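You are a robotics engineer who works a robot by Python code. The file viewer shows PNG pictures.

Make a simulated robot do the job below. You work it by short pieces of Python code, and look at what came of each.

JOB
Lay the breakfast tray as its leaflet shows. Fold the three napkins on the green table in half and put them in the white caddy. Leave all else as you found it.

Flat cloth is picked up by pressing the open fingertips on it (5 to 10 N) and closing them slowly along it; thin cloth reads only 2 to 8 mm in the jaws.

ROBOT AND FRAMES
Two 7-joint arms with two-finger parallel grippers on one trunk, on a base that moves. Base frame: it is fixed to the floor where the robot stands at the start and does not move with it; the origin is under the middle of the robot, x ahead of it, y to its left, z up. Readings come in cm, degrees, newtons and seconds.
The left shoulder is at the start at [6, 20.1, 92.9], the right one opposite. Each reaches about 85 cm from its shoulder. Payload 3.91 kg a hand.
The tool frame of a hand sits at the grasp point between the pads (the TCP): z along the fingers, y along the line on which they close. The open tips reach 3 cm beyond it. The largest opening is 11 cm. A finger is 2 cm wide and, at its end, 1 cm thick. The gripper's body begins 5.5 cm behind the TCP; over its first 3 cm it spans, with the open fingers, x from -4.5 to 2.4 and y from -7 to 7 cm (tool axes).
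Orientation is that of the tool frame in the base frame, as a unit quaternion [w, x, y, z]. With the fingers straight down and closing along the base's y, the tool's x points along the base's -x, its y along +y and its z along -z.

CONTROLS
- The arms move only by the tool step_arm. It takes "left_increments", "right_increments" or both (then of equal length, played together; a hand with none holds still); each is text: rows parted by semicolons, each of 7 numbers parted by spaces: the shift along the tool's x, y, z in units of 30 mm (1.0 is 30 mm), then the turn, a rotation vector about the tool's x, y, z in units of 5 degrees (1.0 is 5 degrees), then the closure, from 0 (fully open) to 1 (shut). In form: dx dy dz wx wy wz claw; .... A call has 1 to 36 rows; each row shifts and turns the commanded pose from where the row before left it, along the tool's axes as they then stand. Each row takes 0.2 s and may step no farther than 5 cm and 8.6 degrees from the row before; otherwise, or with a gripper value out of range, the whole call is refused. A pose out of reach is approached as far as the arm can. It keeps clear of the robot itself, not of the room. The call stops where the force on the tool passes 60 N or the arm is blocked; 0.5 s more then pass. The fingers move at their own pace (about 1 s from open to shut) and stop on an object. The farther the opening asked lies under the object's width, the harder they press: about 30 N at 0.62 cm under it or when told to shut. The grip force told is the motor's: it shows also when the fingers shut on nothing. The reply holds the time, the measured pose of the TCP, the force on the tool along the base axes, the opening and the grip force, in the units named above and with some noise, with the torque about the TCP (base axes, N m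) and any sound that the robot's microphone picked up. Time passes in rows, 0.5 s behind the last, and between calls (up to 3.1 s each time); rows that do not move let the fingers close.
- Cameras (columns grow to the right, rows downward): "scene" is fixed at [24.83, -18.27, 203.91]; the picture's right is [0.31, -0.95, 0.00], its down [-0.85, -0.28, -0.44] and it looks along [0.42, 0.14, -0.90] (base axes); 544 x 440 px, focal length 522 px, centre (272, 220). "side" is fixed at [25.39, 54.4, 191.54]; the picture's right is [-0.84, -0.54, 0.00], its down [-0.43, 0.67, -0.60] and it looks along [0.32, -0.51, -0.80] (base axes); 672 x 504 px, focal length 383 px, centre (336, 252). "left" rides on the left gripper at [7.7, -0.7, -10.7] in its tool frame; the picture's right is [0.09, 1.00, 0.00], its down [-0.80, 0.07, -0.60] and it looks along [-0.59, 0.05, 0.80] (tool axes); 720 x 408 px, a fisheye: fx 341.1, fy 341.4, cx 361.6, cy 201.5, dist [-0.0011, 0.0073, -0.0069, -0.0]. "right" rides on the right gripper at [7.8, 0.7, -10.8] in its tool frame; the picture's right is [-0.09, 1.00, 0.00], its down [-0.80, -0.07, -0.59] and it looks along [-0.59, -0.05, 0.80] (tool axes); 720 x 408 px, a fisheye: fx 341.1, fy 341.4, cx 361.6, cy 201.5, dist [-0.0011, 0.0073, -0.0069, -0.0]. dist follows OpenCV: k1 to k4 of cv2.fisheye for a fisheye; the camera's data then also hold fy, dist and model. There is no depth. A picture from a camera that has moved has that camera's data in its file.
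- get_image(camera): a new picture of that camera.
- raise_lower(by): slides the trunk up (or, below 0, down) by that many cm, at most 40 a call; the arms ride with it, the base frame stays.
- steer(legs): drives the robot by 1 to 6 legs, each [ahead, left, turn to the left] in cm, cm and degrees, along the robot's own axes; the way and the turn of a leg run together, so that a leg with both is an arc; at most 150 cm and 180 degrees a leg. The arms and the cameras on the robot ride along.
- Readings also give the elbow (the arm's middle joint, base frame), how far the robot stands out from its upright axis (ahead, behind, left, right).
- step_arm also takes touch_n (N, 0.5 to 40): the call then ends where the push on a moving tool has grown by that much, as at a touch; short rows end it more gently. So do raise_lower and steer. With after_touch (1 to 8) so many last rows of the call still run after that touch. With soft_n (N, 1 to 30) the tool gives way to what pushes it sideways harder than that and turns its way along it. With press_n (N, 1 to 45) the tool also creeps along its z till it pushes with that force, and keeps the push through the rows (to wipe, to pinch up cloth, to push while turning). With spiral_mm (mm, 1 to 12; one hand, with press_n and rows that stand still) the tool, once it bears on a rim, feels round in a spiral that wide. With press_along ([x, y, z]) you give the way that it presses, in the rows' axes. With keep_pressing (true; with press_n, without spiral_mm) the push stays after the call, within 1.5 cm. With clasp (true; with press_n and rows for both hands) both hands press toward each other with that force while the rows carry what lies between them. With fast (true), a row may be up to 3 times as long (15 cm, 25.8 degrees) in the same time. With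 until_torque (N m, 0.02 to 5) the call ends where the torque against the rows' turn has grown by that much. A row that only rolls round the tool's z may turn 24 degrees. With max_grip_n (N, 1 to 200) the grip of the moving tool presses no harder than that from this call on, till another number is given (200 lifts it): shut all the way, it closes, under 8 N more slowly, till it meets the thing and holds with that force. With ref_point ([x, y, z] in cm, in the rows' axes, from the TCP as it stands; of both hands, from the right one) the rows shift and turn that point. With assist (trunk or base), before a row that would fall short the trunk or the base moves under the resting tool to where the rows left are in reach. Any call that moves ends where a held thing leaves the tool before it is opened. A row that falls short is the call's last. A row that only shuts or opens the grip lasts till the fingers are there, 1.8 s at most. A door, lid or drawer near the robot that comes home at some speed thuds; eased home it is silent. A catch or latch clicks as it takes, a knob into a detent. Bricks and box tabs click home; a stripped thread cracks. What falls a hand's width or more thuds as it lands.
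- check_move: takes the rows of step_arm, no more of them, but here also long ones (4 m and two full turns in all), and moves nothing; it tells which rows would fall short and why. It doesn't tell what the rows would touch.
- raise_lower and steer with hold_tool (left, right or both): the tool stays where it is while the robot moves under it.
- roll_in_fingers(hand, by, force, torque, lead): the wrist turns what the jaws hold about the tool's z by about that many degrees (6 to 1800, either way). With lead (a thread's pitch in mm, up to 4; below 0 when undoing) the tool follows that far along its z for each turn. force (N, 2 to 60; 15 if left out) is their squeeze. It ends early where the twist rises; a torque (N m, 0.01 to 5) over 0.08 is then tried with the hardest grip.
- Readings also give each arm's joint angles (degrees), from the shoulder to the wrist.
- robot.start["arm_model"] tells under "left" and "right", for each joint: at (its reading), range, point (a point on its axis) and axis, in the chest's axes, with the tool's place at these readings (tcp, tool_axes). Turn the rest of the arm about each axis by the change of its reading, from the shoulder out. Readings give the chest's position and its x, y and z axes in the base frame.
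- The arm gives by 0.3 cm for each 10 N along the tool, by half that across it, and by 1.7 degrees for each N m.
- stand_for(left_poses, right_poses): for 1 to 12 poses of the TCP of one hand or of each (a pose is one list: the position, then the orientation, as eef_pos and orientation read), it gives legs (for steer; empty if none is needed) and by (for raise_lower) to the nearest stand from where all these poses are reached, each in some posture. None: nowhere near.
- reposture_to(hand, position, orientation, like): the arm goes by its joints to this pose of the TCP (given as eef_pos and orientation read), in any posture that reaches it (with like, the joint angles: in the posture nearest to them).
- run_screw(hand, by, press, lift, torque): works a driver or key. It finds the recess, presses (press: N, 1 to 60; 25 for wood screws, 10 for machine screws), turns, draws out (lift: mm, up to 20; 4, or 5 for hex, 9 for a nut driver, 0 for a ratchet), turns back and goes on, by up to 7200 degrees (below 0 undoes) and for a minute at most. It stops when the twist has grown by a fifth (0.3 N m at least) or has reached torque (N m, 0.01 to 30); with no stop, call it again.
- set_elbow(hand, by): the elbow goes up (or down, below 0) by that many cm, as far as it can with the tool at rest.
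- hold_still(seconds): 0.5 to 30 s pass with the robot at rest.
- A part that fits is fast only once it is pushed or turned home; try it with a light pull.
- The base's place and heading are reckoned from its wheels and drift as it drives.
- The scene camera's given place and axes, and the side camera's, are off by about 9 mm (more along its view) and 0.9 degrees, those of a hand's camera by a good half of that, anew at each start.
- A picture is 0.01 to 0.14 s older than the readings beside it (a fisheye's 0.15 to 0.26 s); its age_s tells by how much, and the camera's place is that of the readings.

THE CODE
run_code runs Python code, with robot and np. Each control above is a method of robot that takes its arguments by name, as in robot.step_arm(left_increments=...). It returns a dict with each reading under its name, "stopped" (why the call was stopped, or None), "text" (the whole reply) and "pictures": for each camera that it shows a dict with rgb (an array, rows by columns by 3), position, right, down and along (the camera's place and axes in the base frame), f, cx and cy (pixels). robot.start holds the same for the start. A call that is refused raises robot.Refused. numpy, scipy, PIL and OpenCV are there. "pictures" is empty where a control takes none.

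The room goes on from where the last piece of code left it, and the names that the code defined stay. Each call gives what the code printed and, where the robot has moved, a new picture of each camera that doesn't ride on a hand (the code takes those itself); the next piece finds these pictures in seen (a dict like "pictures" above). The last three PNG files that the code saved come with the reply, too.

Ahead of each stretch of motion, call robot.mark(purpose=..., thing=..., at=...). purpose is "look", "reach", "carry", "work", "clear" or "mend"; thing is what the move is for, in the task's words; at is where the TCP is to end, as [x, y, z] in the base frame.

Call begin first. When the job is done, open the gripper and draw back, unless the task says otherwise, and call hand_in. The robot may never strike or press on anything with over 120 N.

Request:
begin()

```text
The code runs in /workdir/runs/start0.
clock: 0.0
left_eef_pos: [43.81, 36.61, 92.81]
left_orientation: [-0.001, 0.0, 1.0, 0.0]
left_force: [0.0, 0.0, 0.0]
left_wrist_torque: [0.0, 0.0, 0.0]
left_grip_width: 10.99
left_grasp_force: 0.1
left_joint angles: [10.6, 14.4, -2.3, 90.2, -20.0, 71.8, -7.2]
left_elbow: [14.2, 32.8, 123.1]
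right_eef_pos: [30.85, -1.7, 97.31]
right_orientation: [0.0, 0.001, 1.0, 0.0]
right_force: [0.0, 0.0, 0.0]
right_wrist_torque: [0.0, 0.0, 0.0]
right_grip_width: 10.99
right_grasp_force: 0.0
right_joint angles: [-18.2, 17.2, 33.9, 105.0, -22.2, 78.1, 60.3]
right_elbow: [15.5, -28.3, 124.3]
trunk travel left (down, up): [-37.3, 21.7]
robot x, y, heading: [-0.07, -0.15, 0.0]
stands out: [48.0, 29.0, 44.0, 35.0]
chest position: [0.13, 0.06, 92.88]
chest axes: [[1.0, 0.0, -0.0014], [0.0, 1.0, -0.0006], [0.0014, 0.0006, 1.0]]
at 0 s; pictures: scene, side
```

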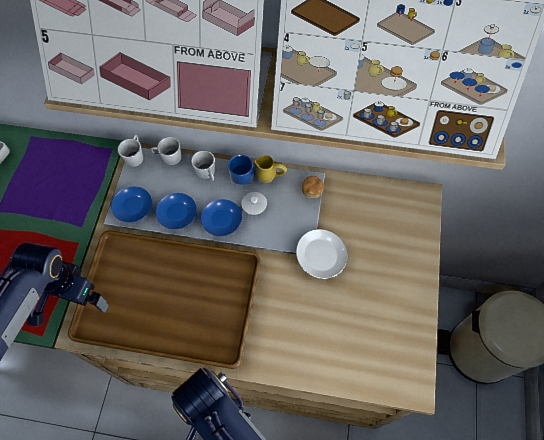

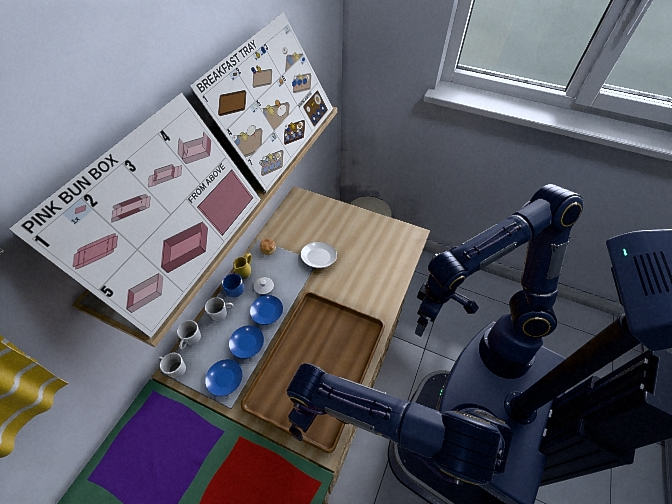

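```python
import numpy as np, cv2, os
from PIL import Image
print(robot.start.keys())
print(robot.start['arm_model'])
def save(name, rgb, scale=1, crop=None):
    im = Image.fromarray(np.asarray(rgb).astype(np.uint8))
    if crop: im = im.crop(crop)
    if scale!=1: im = im.resize((int(im.width*scale), int(im.height*scale)), Image.LANCZOS)
    im.save(name)
P={}
for c in ['scene','side','left','right']:
    r = robot.get_image(camera=c)
    print(r.keys())
    P[c]=r['pictures'][c]
    print({k:v for k,v in P[c].items() if k!='rgb'})
save('scene.png',P['scene']['rgb'],2.5)
save('left.png',P['left']['rgb'],2)
save('right.png',P['right']['rgb'],2)
print(os.getcwd())
```

```text
dict_keys(['stopped', 'text', 'clock', 'left_eef_pos', 'left_orientation', 'left_force', 'left_wrist_torque', 'left_grip_width', 'left_grasp_force', 'left_joint angles', 'left_elbow', 'right_eef_pos', 'right_orientation', 'right_force', 'right_wrist_torque', 'right_grip_width', 'right_grasp_force', 'right_joint angles', 'right_elbow', 'trunk travel left (down, up)', 'robot x, y, heading', 'stands out', 'chest position', 'chest axes', 'pictures', 'arm_model'])
{'left': {'at': [10.64, 14.38, -2.33, 90.21, -20.01, 71.82, -7.18], 'range': [[-129.0, 129.0], [-84.0, 118.0], [-147.0, 147.0], [2.0, 152.0], [-164.0, 164.0], [-115.0, 115.0], [-172.0, 172.0]], 'point': [[5.89, 14.57, -15.08], [5.87, 20.08, 0.04], [8.33, 23.88, 9.12], [14.07, 32.74, 30.29], [23.49, 33.94, 27.19], [43.5, 36.47, 20.62], [43.52, 36.48, 13.62]], 'axis': [[-0.0013, 0.3423, 0.9396], [-0.1842, 0.9234, -0.3367], [-0.2428, -0.3747, -0.8948], [-0.2229, 0.9193, -0.3244], [-0.9433, -0.1193, 0.31], [-0.1252, 0.9921, 0.001], [-0.0019, -0.0012, 1.0]], 'slides': [False, False, False, False, False, False, False], 'tcp': [43.54, 36.49, 0.12], 'tool_axes':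 [[-1.0, -0.0001, -0.0019], [-0.0001, 1.0, 0.0012], [0.0019, 0.0012, -1.0]]}, 'right': {'at': [-18.21, 17.25, 33.88, 104.99, -22.16, 78.05, 60.29], 'range': [[-129.0, 129.0], [-84.0, 118.0], [-147.0, 147.0], [2.0, 152.0], [-164.0, 164.0], [-115.0, 115.0], [-172.0, 172.0]], 'point': [[5.89, -14.67, -15.1], [5.87, -20.2, 0.02], [8.71, -22.64, 9.44], [15.34, -28.35, 31.42], [20.2, -19.87, 29.38], [30.53, -1.85, 25.03], [30.54, -1.84, 18.03]], 'axis': [[0.0013, 0.3435, -0.9392], [-0.3129, 0.8921, 0.3259], [0.2804, -0.241, 0.9292], [-0.7657, 0.5276, 0.3679], [0.4867, 0.8492, -0.2049], [-0.8678, 0.497, -0.0014], [0.0022, 0.0012, -1.0]], 'slides': [False, False, False, False, False, False, False], 'tcp': [30.57, -1.83, 4.53], 'tool_axes': [[-1.0, 0.0016, -0.0022], [0.0016, 1.0, 0.0012], [0.0022, 0.0012, -1.0]]}}
dict_keys(['stopped', 'text', 'taken', 'pictures'])
{'position': array([ 24.83, -18.27, 203.91]), 'right': array([ 0.3147, -0.9492,  0.    ]), 'down': array([-0.8531, -0.2828, -0.4385]), 'along': array([ 0.4162,  0.138 , -0.8987]), 'f': 521.8, 'cx': 272.0, 'cy': 220.0, 'age_s': 0.025}
dict_keys(['stopped', 'text', 'taken', 'pictures'])
{'position': array([ 25.39,  54.4 , 191.54]), 'right': array([-0.8427, -0.5385,  0.    ]), 'down': array([-0.4298,  0.6726, -0.6023]), 'along': array([ 0.3243, -0.5076, -0.7982]), 'f': 382.8, 'cx': 336.0, 'cy': 252.0, 'age_s': 0.029}
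dict_keys(['stopped', 'text', 'taken', 'pictures'])
{'position': array([ 36.25,  35.91, 103.41]), 'right': array([-0.0877,  0.9961, -0.0014]), 'down': array([0.8012, 0.0714, 0.5943]), 'along': array([ 0.5922,  0.051 , -0.8043]), 'f': 341.1, 'cx': 361.6, 'cy': 201.5, 'fy': 341.4, 'dist': array([-0.0011,  0.0073, -0.0069, -0.    ]), 'model': 'fisheye', 'age_s': 0.177}
dict_keys(['stopped', 'text', 'taken', 'pictures'])
{'position': array([ 23.17,  -0.97, 108.13]), 'right': array([ 0.0899,  0.996 , -0.0015]), 'down': array([ 0.8009, -0.0714,  0.5945]), 'along': array([ 0.592 , -0.0546, -0.8041]), 'f': 341.1, 'cx': 361.6, 'cy': 201.5, 'fy': 341.4, 'dist': array([-0.0011,  0.0073, -0.0069, -0.    ]), 'model': 'fisheye', 'age_s': 0.225}
/workdir/runs/start0
at 0 s; pictures: scene.png, left.png, right.png
```

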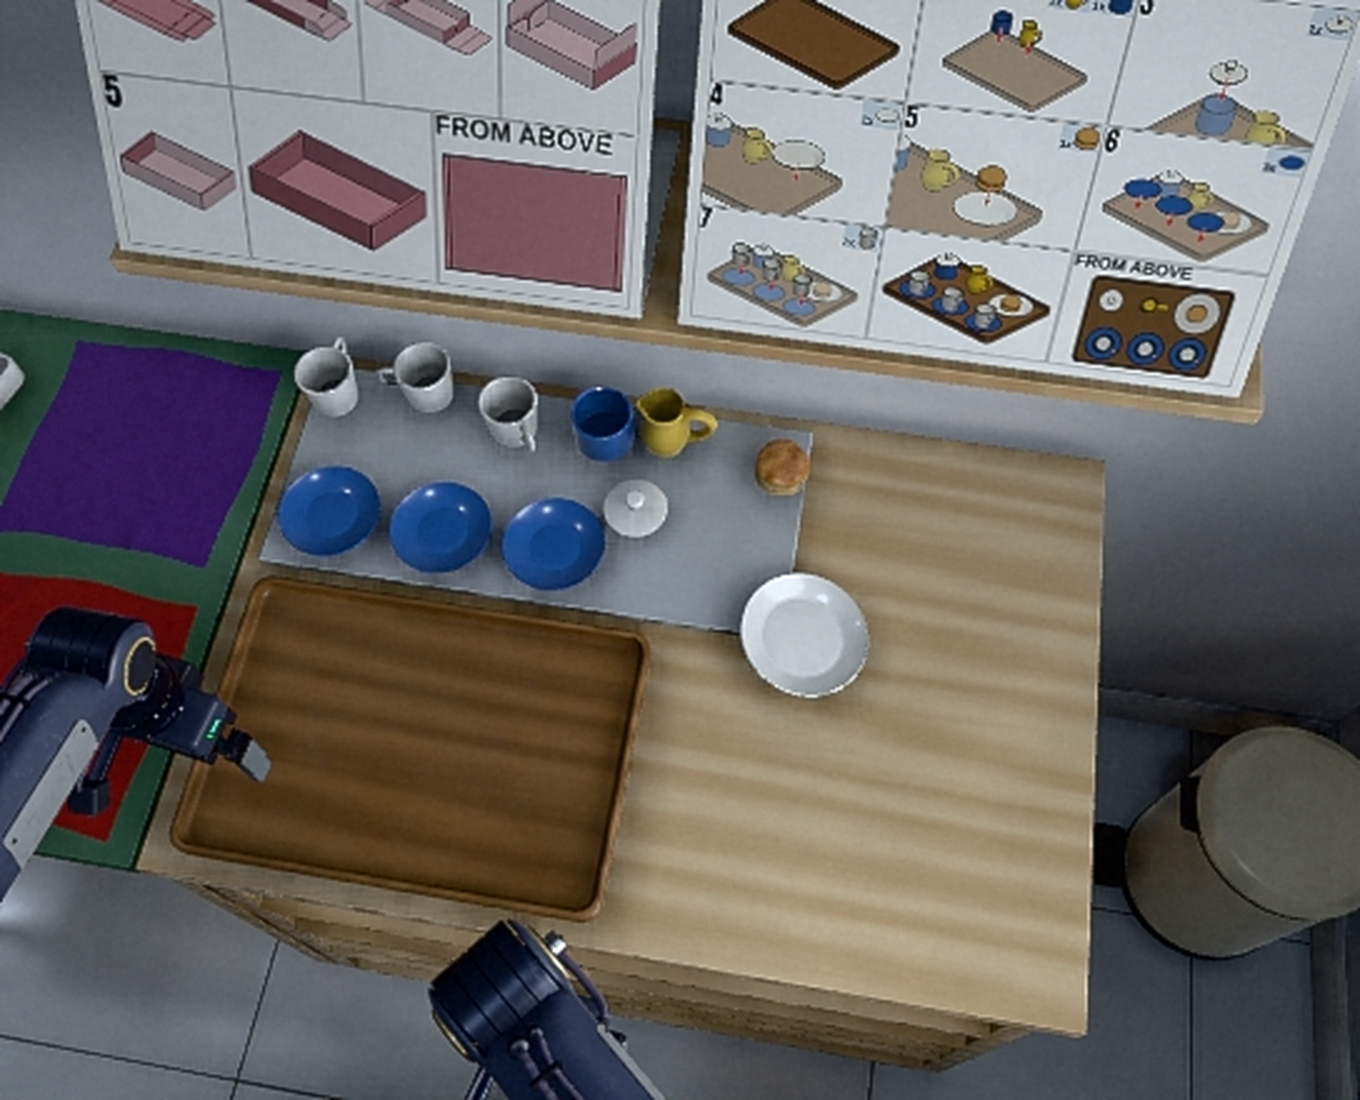

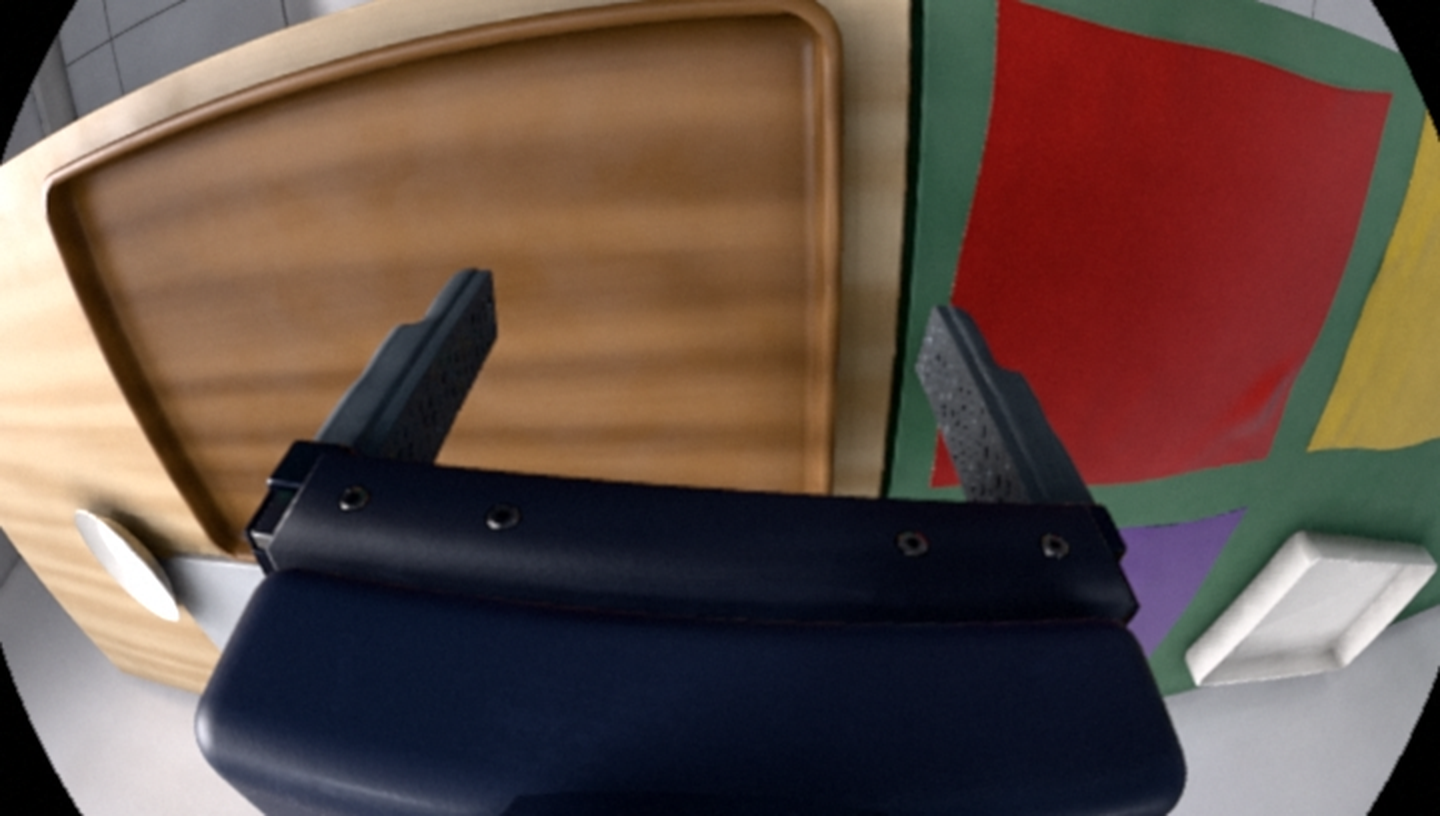

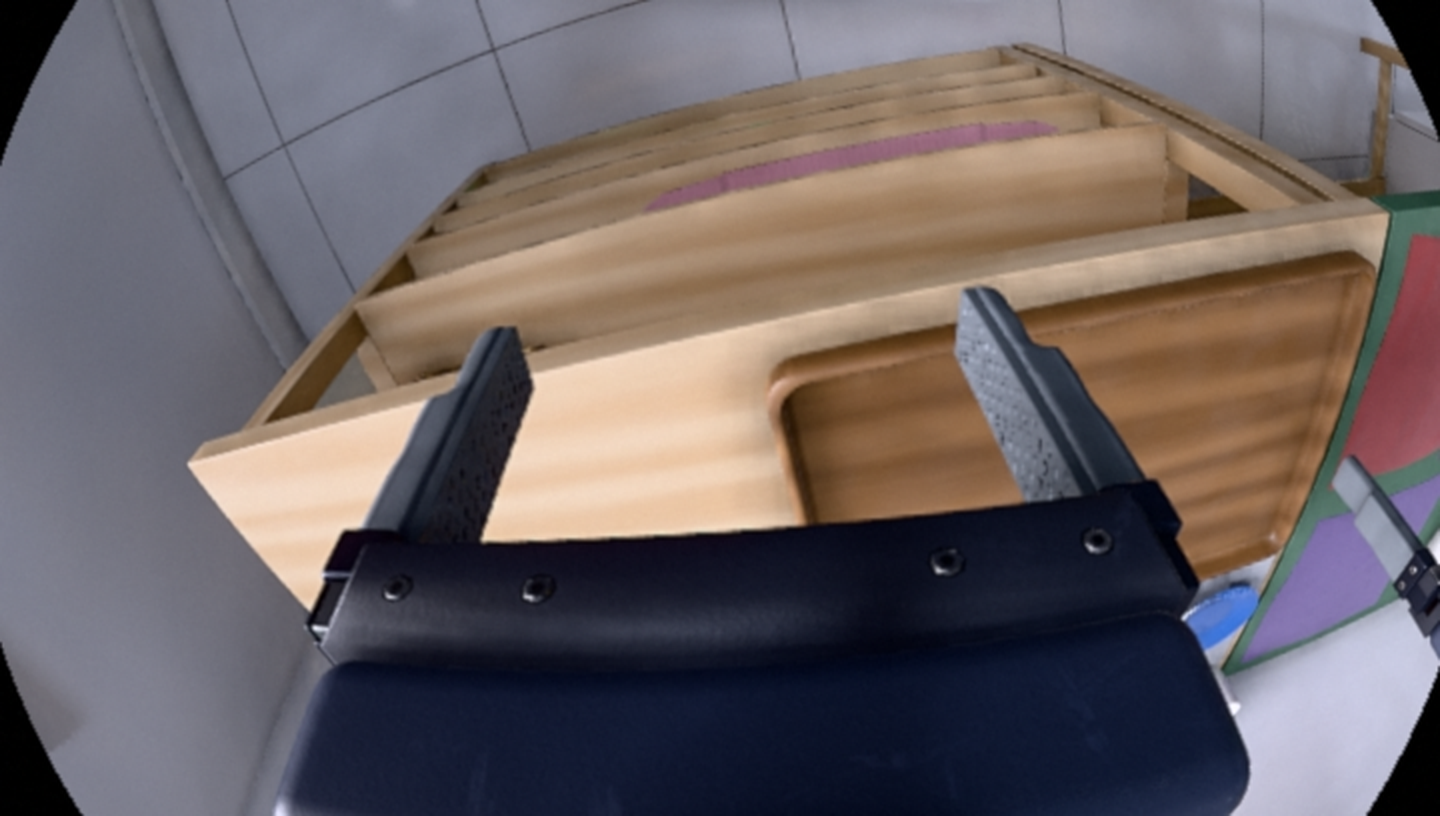

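```python
def avg(cam,n=8):
    ps=[robot.get_image(camera=cam)['pictures'][cam] for _ in range(n)]
    p=dict(ps[-1]); p['rgb']=np.mean([q['rgb'].astype(float) for q in ps],axis=0).round().astype(np.uint8)
    return p
S0=avg('scene',16); D0=avg('side',16)
L0=avg('left',8); R0=avg('right',8)
save('a.png',S0['rgb'],5.5,(265,0,544,170))
save('b.png',D0['rgb'],6,(180,0,350,200))
save('c.png',S0['rgb'],9,(395,85,520,165))
print(robot.get_image(camera='scene')['text'])
```

```text
taken
at 0 s; pictures: a.png, b.png, c.png
```

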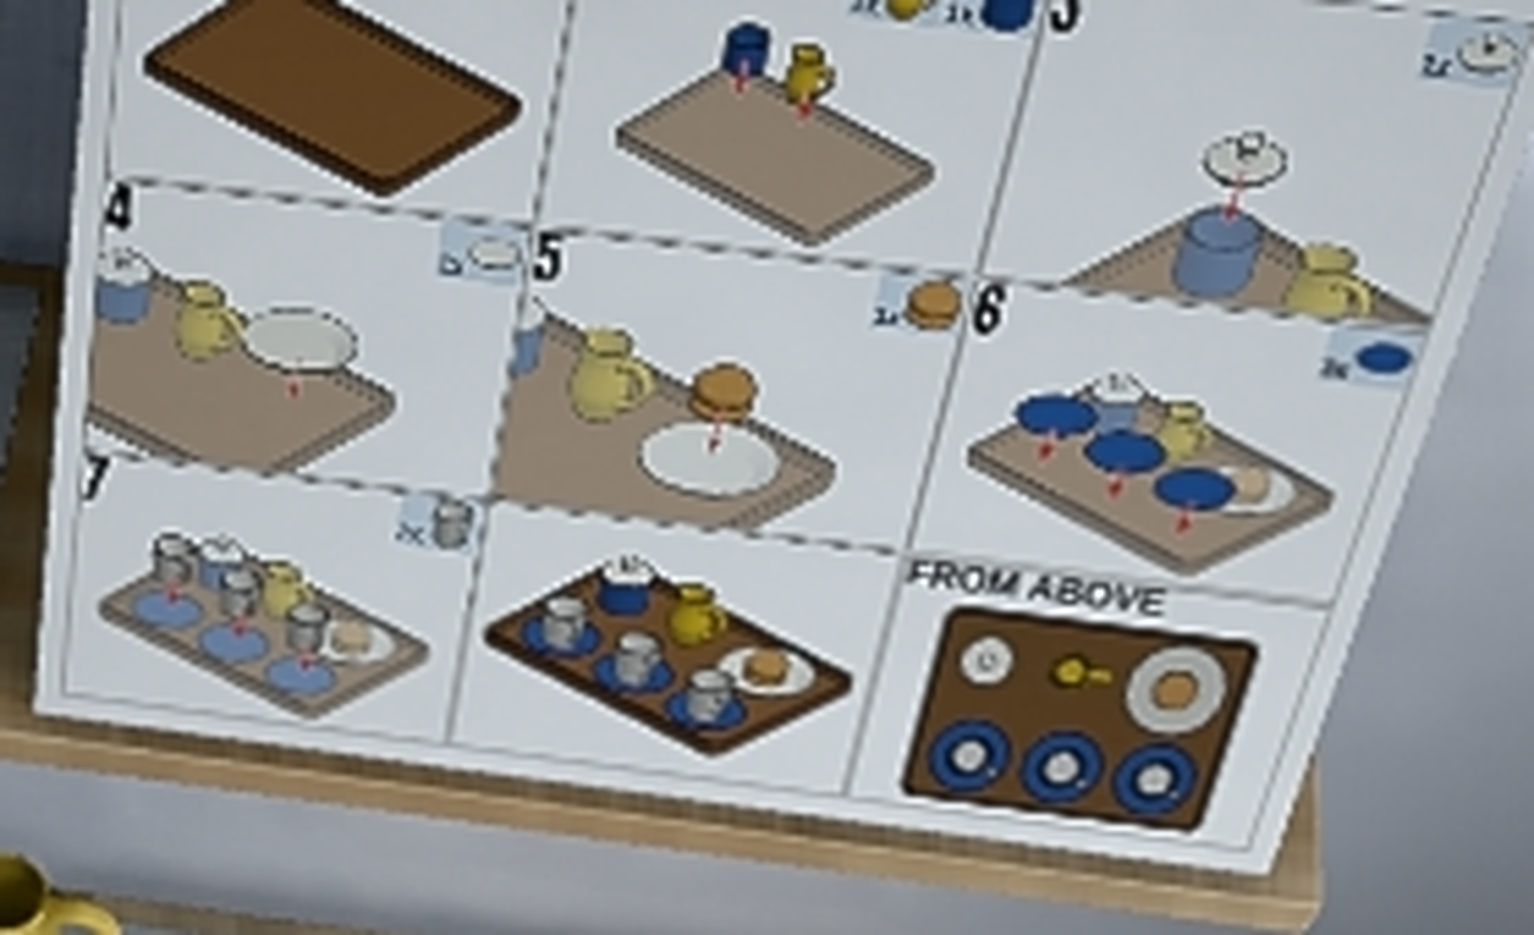

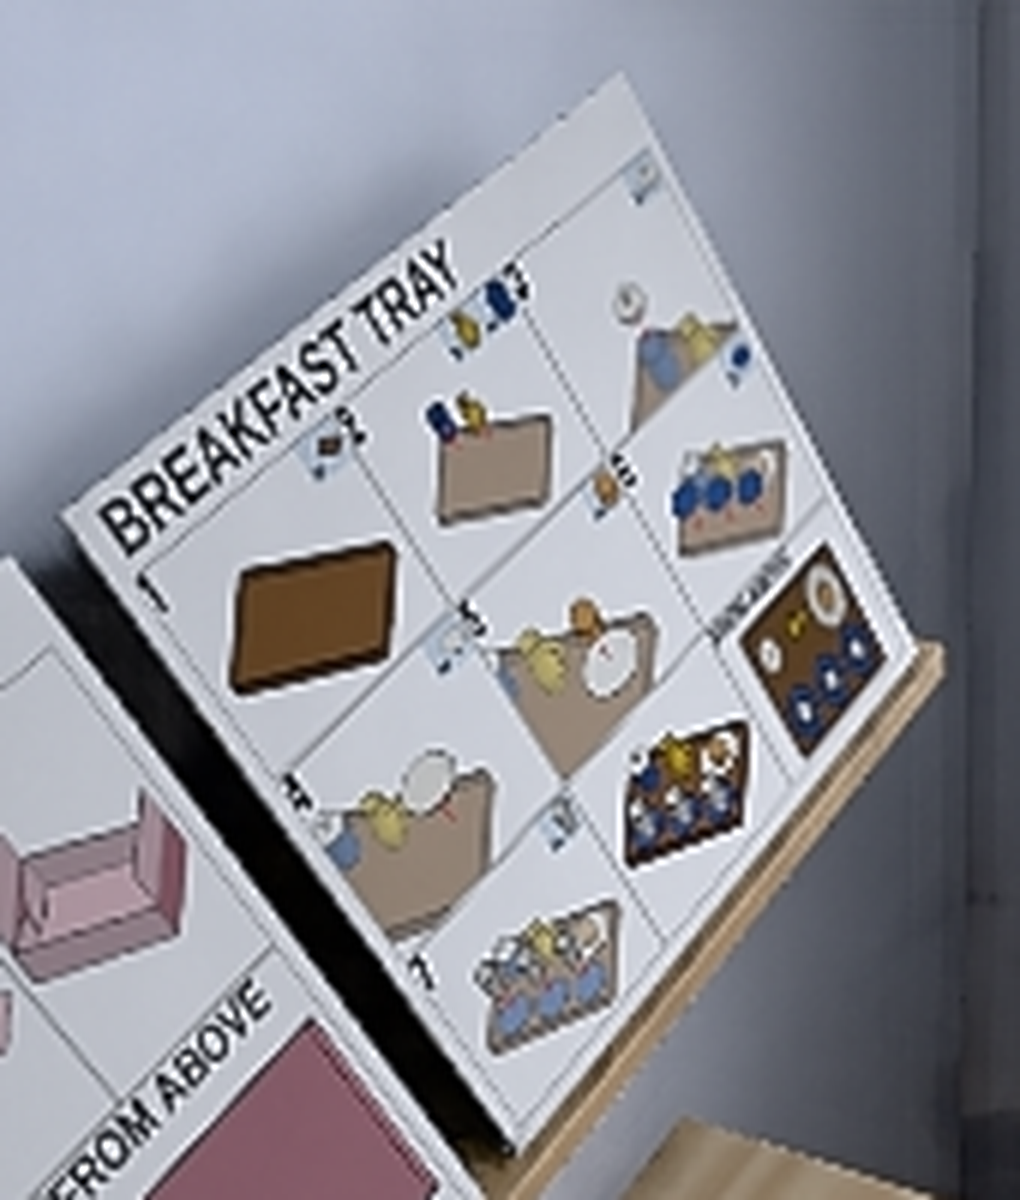

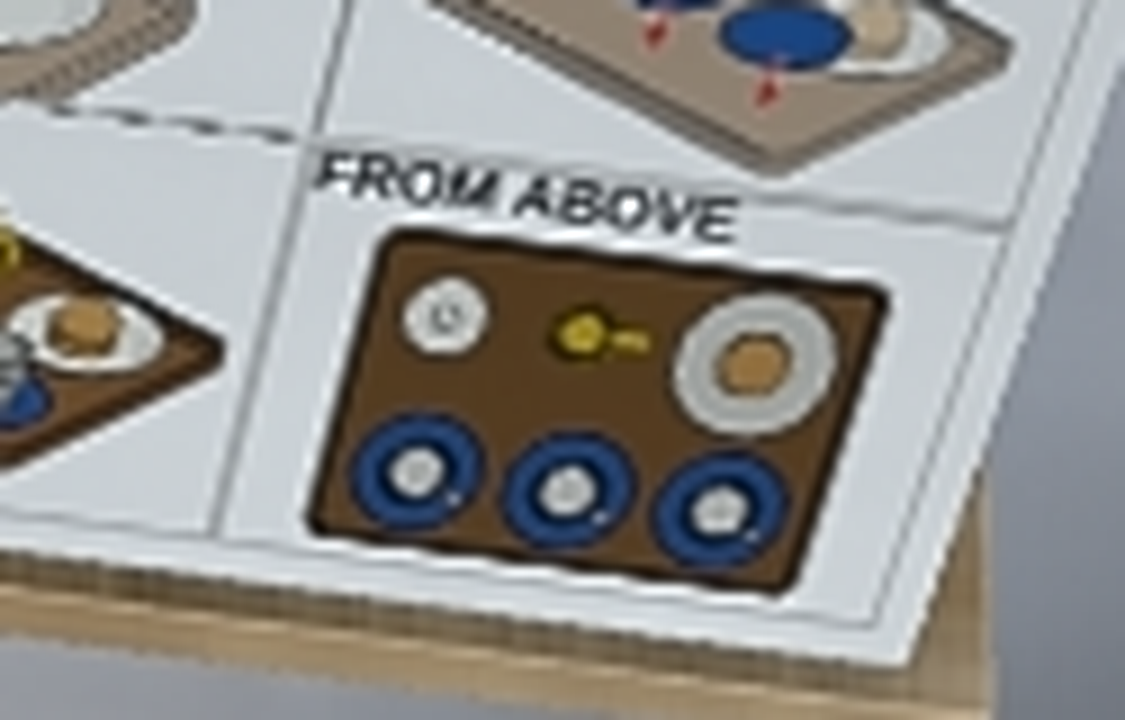

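```python
def ray(p,u,v):
    u=np.asarray(u,float); v=np.asarray(v,float)
    if p.get('model')=='fisheye':
        x=(u-p['cx'])/p['f']; y=(v-p['cy'])/p['fy']
        rd=np.hypot(x,y)+1e-12; th=rd.copy(); k=p['dist']
        for _ in range(10):
            th=rd/(1+k[0]*th**2+k[1]*th**4+k[2]*th**6+k[3]*th**8)
        d=np.stack([np.sin(th)*x/rd,np.sin(th)*y/rd,np.cos(th)],-1)
    else:
        d=np.stack([(u-p['cx'])/p['f'],(v-p['cy'])/p['f'],np.ones_like(u)],-1)
    R=np.array([p['right'],p['down'],p['along']])
    d=d@R
    return d/np.linalg.norm(d,axis=-1,keepdims=True)
def proj(p,X):
    X=np.asarray(X,float); R=np.array([p['right'],p['down'],p['along']])
    c=(X-p['position'])@R.T
    if p.get('model')=='fisheye':
        r=np.hypot(c[...,0],c[...,1])+1e-12; th=np.arctan2(r,c[...,2]); k=p['dist']
        td=th*(1+k[0]*th**2+k[1]*th**4+k[2]*th**6+k[3]*th**8)
        return np.stack([p['cx']+p['f']*td*c[...,0]/r,p['cy']+p['fy']*td*c[...,1]/r],-1)
    return np.stack([p['cx']+p['f']*c[...,0]/c[...,2],p['cy']+p['f']*c[...,1]/c[...,2]],-1)
def onz(p,u,v,z):
    d=ray(p,u,v); t=(z-p['position'][2])/d[...,2]
    return p['position']+d*t[...,None] if np.ndim(t) else p['position']+d*t
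def tri(obs):
    A=np.zeros((3,3)); b=np.zeros(3)
    for p,u,v in obs:
        d=ray(p,u,v); M=np.eye(3)-np.outer(d,d); A+=M; b+=M@p['position']
    X=np.linalg.solve(A,b)
    return X,[np.linalg.norm(np.cross(X-p['position'],ray(p,u,v))).round(2) for p,u,v in obs]
def ortho(p,z,x0,x1,y0,y1,s=12,grid=5):
    # top view: up=+x, left=+y
    xs=x1-(np.arange(int((x1-x0)*s))+.5)/s; ys=y1-(np.arange(int((y1-y0)*s))+.5)/s
    X,Y=np.meshgrid(xs,ys,indexing='ij')
    uv=proj(p,np.stack([X,Y,np.full_like(X,z)],-1)).astype(np.float32)
    im=cv2.remap(p['rgb'],uv[...,0],uv[...,1],cv2.INTER_CUBIC)
    if grid:
        ov=im.copy()
        for x in np.arange(np.ceil(x0/grid)*grid,x1,grid):
            r=int((x1-x)*s); cv2.line(ov,(0,r),(im.shape[1],r),(0,255,255),1)
        for y in np.arange(np.ceil(y0/grid)*grid,y1,grid):
            c=int((y1-y)*s); cv2.line(ov,(c,0),(c,im.shape[0]),(0,255,255),1)
        im=cv2.addWeighted(ov,.3,im,.7,0)
        for x in np.arange(np.ceil(x0/grid)*grid,x1,grid):
            cv2.putText(im,'%g'%x,(2,int((x1-x)*s)-2),0,.45,(255,255,0),1,cv2.LINE_AA)
        for y in np.arange(np.ceil(y0/grid)*grid,y1,grid):
            cv2.putText(im,'%g'%y,(int((y1-y)*s)+2,12),0,.45,(255,255,0),1,cv2.LINE_AA)
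    return im
def zoom(p,box,s,step=10,gamma=1):
    x0,y0,x1,y1=box
    M=np.array([[s,0,-x0*s],[0,s,-y0*s]],float)
    im=cv2.warpAffine(p['rgb'],M,(int((x1-x0)*s),int((y1-y0)*s)),flags=cv2.INTER_CUBIC)
    if gamma!=1: im=(255*(im/255.)**gamma).astype(np.uint8)
    for u in range(int(np.ceil(x0/step))*step,x1,step):
        c=int((u-x0)*s); cv2.line(im,(c,0),(c,8),(0,255,255),1); cv2.putText(im,str(u),(c+1,20),0,.4,(255,255,0),1,cv2.LINE_AA)
    for v in range(int(np.ceil(y0/step))*step,y1,step):
        r=int((v-y0)*s); cv2.line(im,(0,r),(8,r),(0,255,255),1); cv2.putText(im,str(v),(10,r+4),0,.4,(255,255,0),1,cv2.LINE_AA)
    return im
save('a.png',zoom(S0,(100,120,360,290),6))
save('b.png',zoom(D0,(140,220,360,420),6))
save('c.png',zoom(S0,(420,100,505,160),16,5))
```

```text
at 0 s; pictures: a.png, b.png, c.png
```

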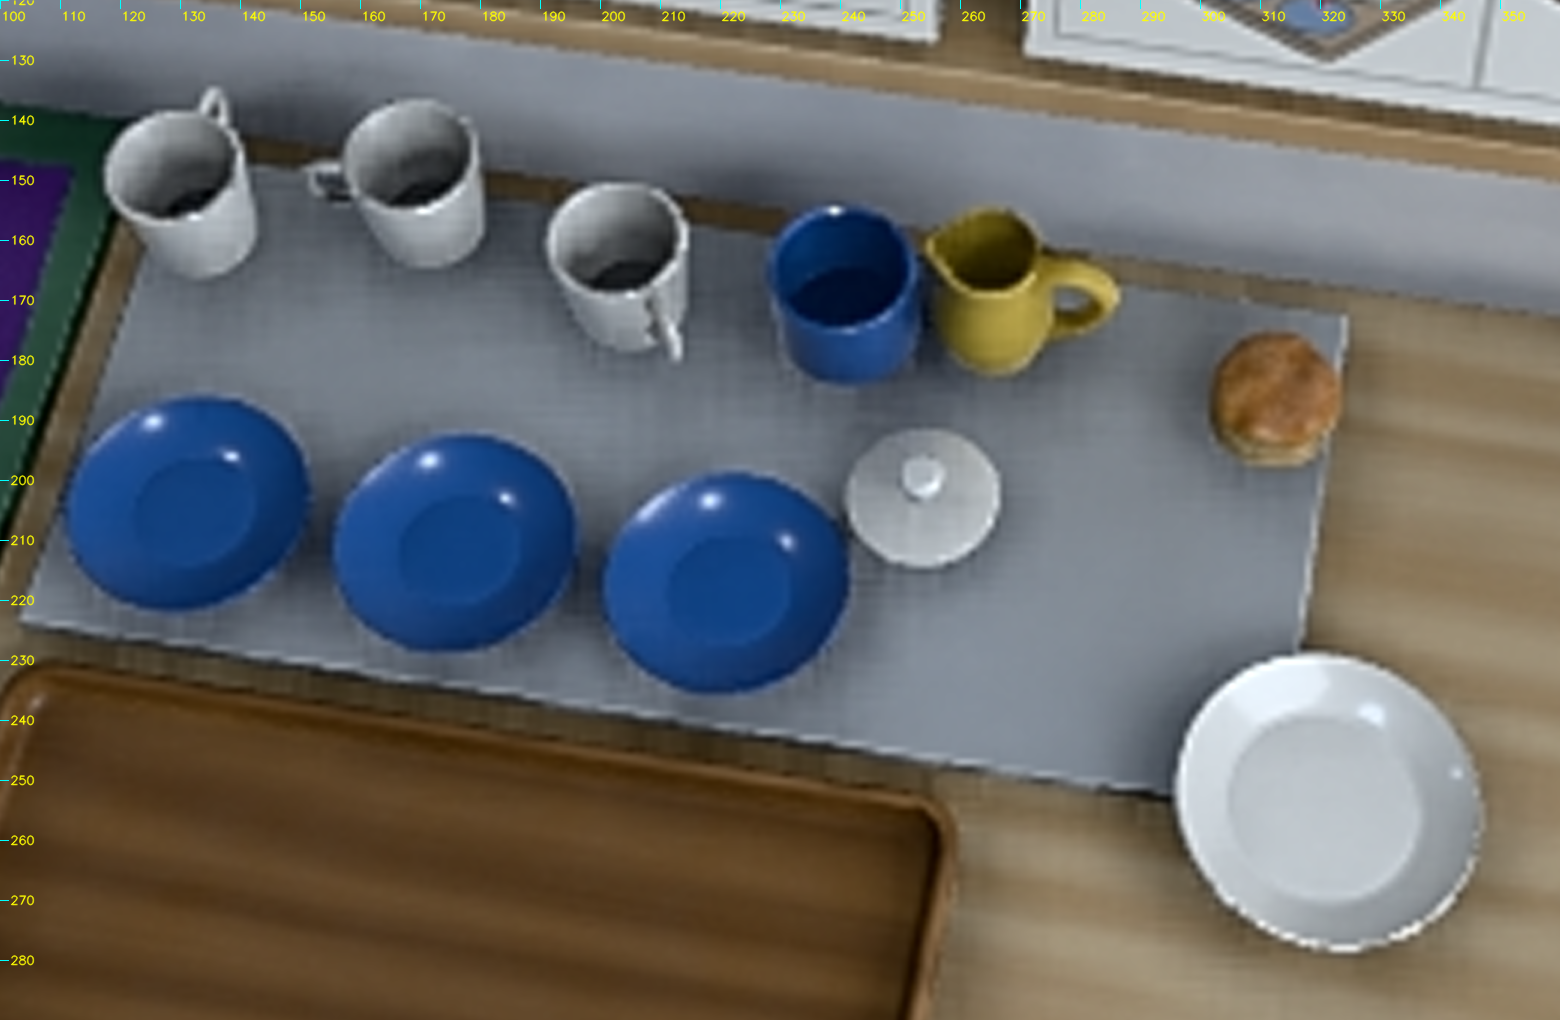

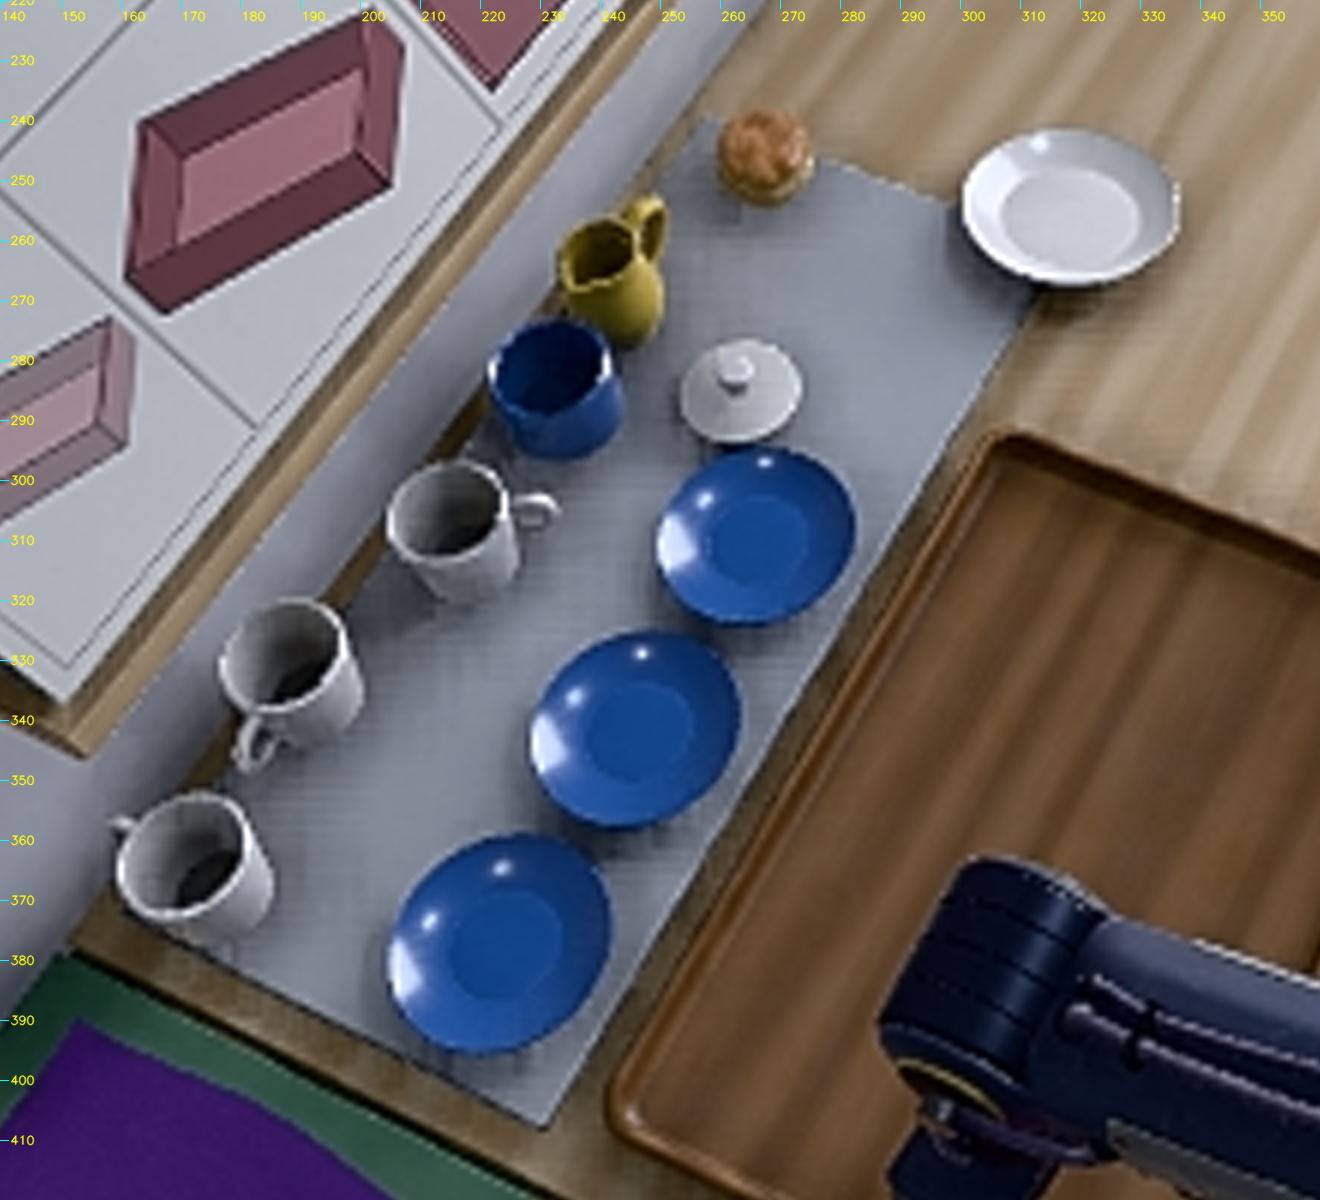

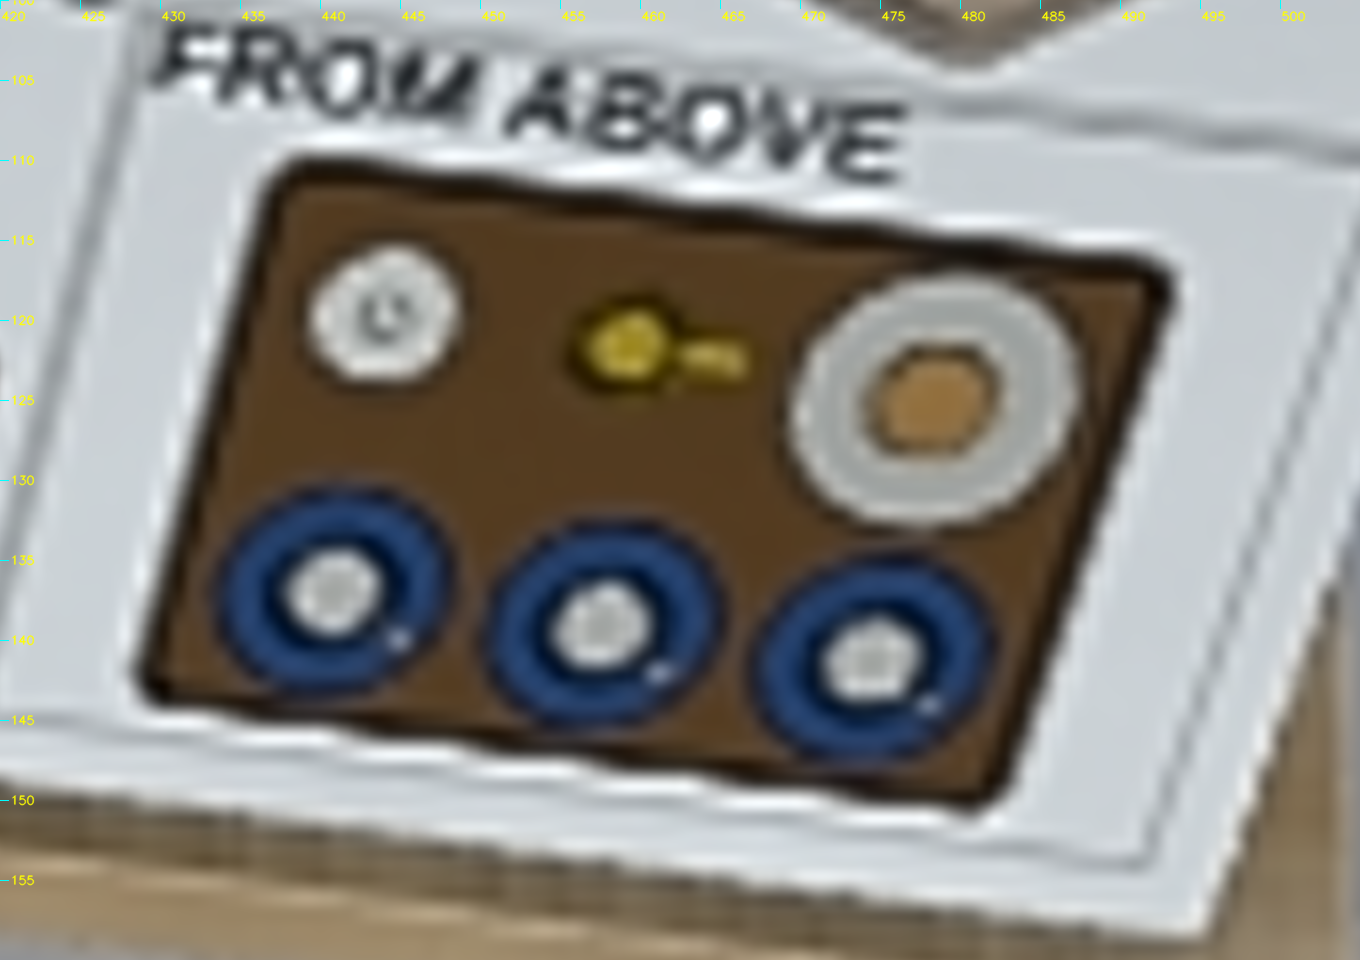

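```python
pts={'matFL':((103.5,223.5),(230.5,408)),'matBR':((324.5,172.5),(257.5,239.5)),'knob':((253.8,199.3),(262.7,281.7)),
'tblFR':((434.5,413),(430.5,231)),'tblBR':((441.5,184.5),(294.5,187)),
'sauc1':((132,205.3),(223.8,378)),'sauc2':((176.5,211.5),(246,341.8)),'sauc3':((221.5,218.3),(265.8,310.3)),
'plateb':((320.8,254.5),(318.3,256)),'platerim':((321.7,253.7),(318.5,254.5)),
'cup1':((128.8,147.3),(170.5,363)),'cup2':((168.5,145.7),(187.5,329.3)),'cup3':((203,159.8),(214.8,305.5)),'bowl':((240.5,164.5),(231.7,282.3)),'jug':((265,161.5),(239.7,261.8)),'bun':((312.7,185),(267.5,244.5))}
for k,(a,b) in pts.items():
    X,e=tri([(S0,*a),(D0,*b)]); print(k,X.round(1),e)
save('a.png',zoom(S0,(0,200,280,400),5))
save('b.png',zoom(D0,(230,170,450,504),4))
save('c.png',zoom(D0,(40,360,350,504),5))
```

```text
matFL [68.5 44.9 75. ] [np.float64(0.48), np.float64(0.48)]
matBR [102.4  -8.2  75.7] [np.float64(0.78), np.float64(0.78)]
knob [86.3  7.4 79.1] [np.float64(0.64), np.float64(0.64)]
tblFR [ 48.1 -50.5  73.3] [np.float64(1.13), np.float64(1.13)]
tblBR [109.  -40.7  74.7] [np.float64(1.29), np.float64(1.29)]
sauc1 [75.8 39.5 75.9] [np.float64(0.44), np.float64(0.44)]
sauc2 [77.7 27.  76.2] [np.float64(0.48), np.float64(0.48)]
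sauc3 [79.7 14.6 76. ] [np.float64(0.53), np.float64(0.53)]
plateb [ 77.7 -14.1  75.9] [np.float64(0.72), np.float64(0.72)]
platerim [ 77.7 -14.3  76.7] [np.float64(0.72), np.float64(0.72)]
cup1 [89.7 45.4 81.8] [np.float64(0.54), np.float64(0.54)]
cup2 [93.4 35.  82. ] [np.float64(0.65), np.float64(0.65)]
cup3 [92.1 24.2 82. ] [np.float64(0.65), np.float64(0.65)]
bowl [94.3 14.1 81. ] [np.float64(0.81), np.float64(0.81)]
jug [95.7  7.4 84. ] [np.float64(0.71), np.float64(0.71)]
bun [95.4 -6.4 79.1] [np.float64(0.78), np.float64(0.78)]
at 0 s; pictures: a.png, b.png, c.png
```

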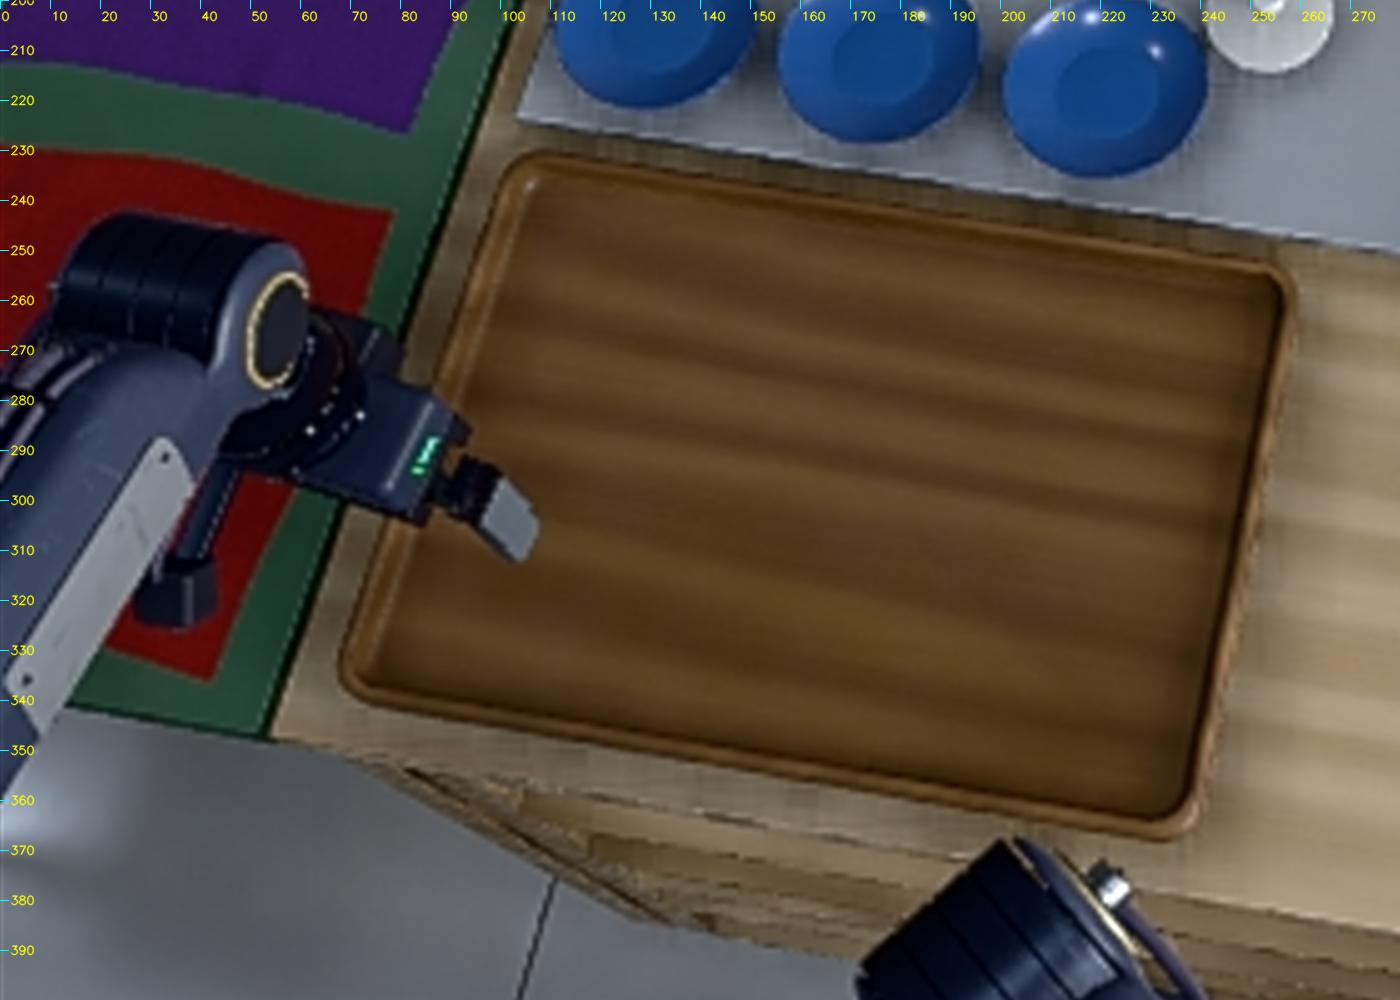

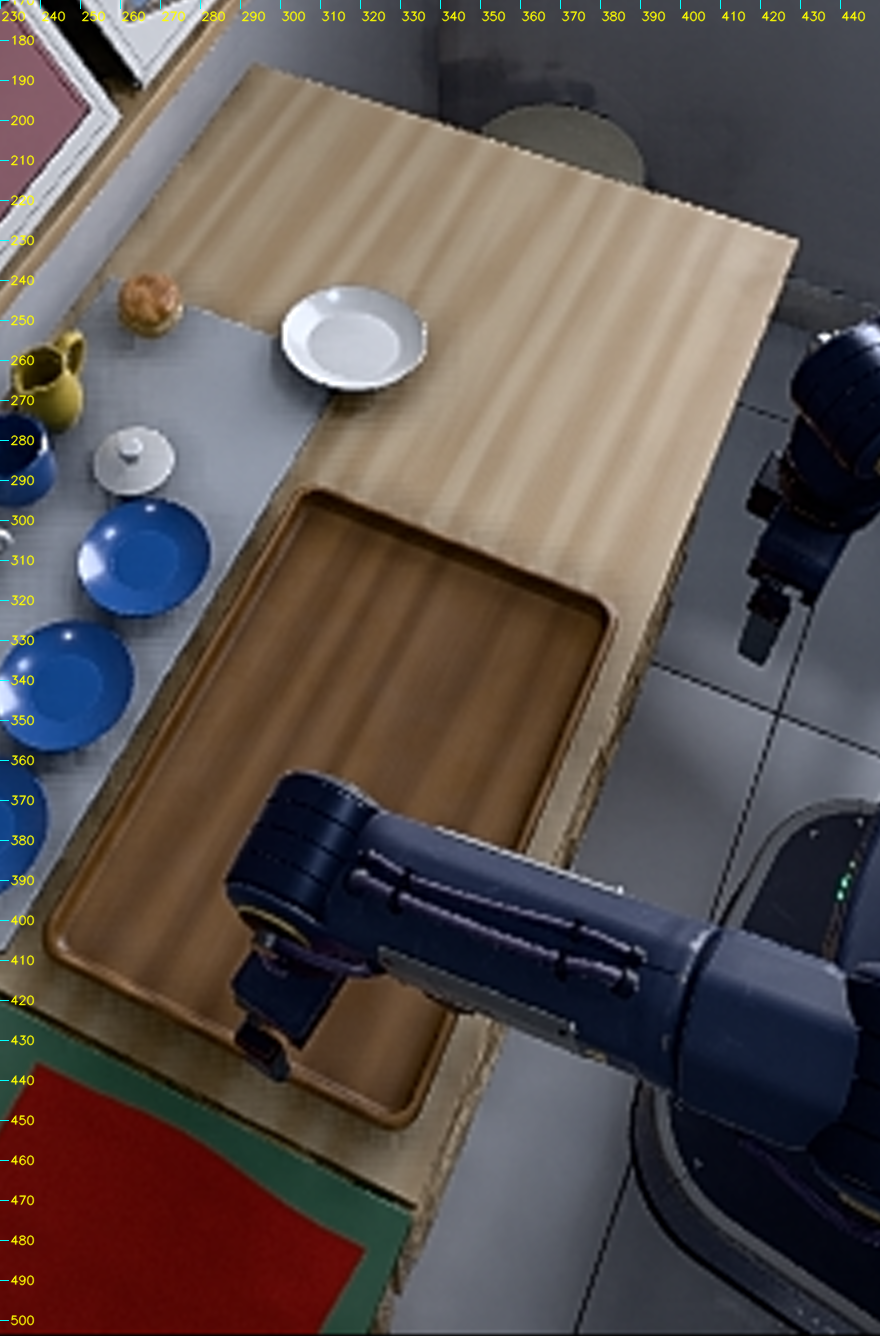

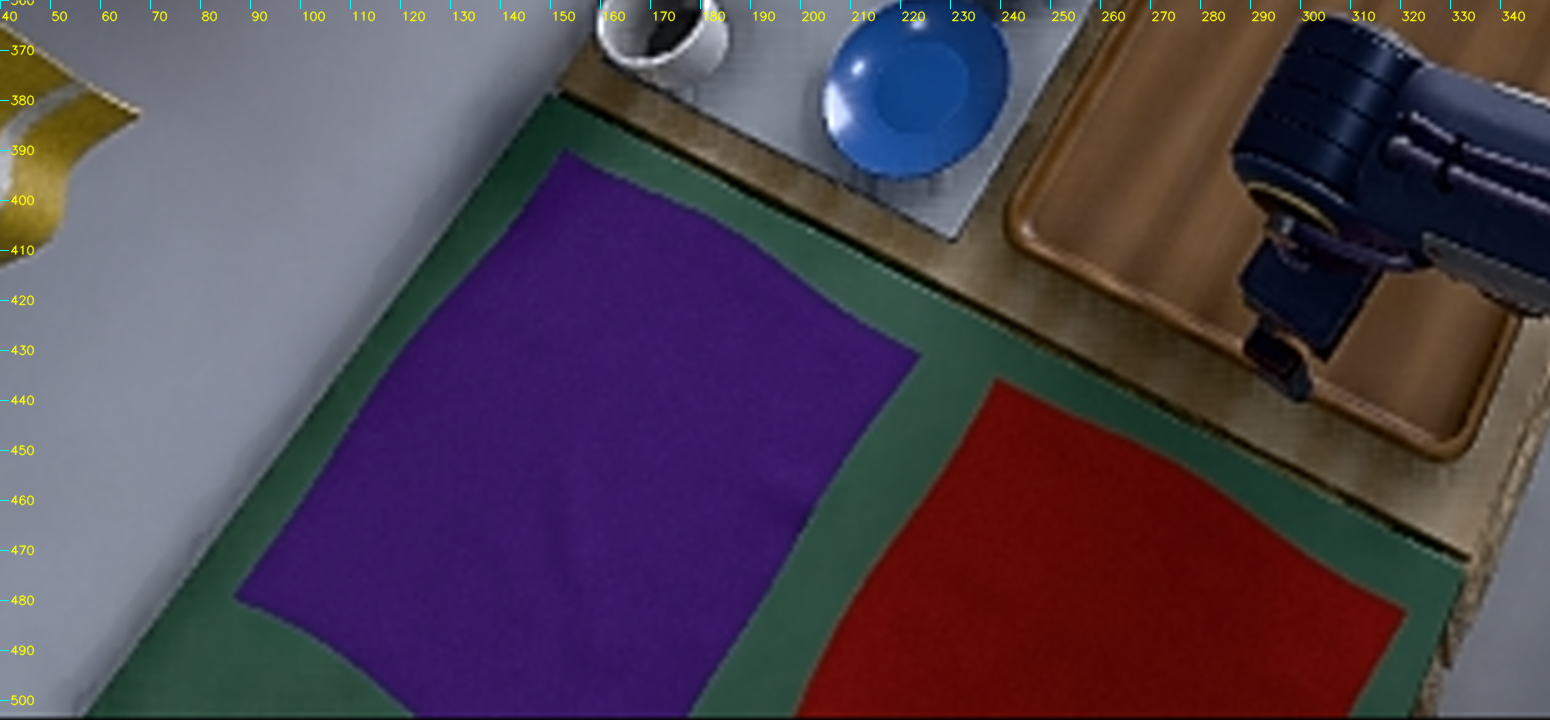

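```python
save('a.png',zoom(L0,(420,0,720,360),4,20,0.8))
save('b.png',zoom(R0,(480,60,720,380),4,20,0.8))
save('c.png',zoom(S0,(0,110,130,360),5,10,0.7))
```

```text
at 0 s; pictures: a.png, b.png, c.png
```

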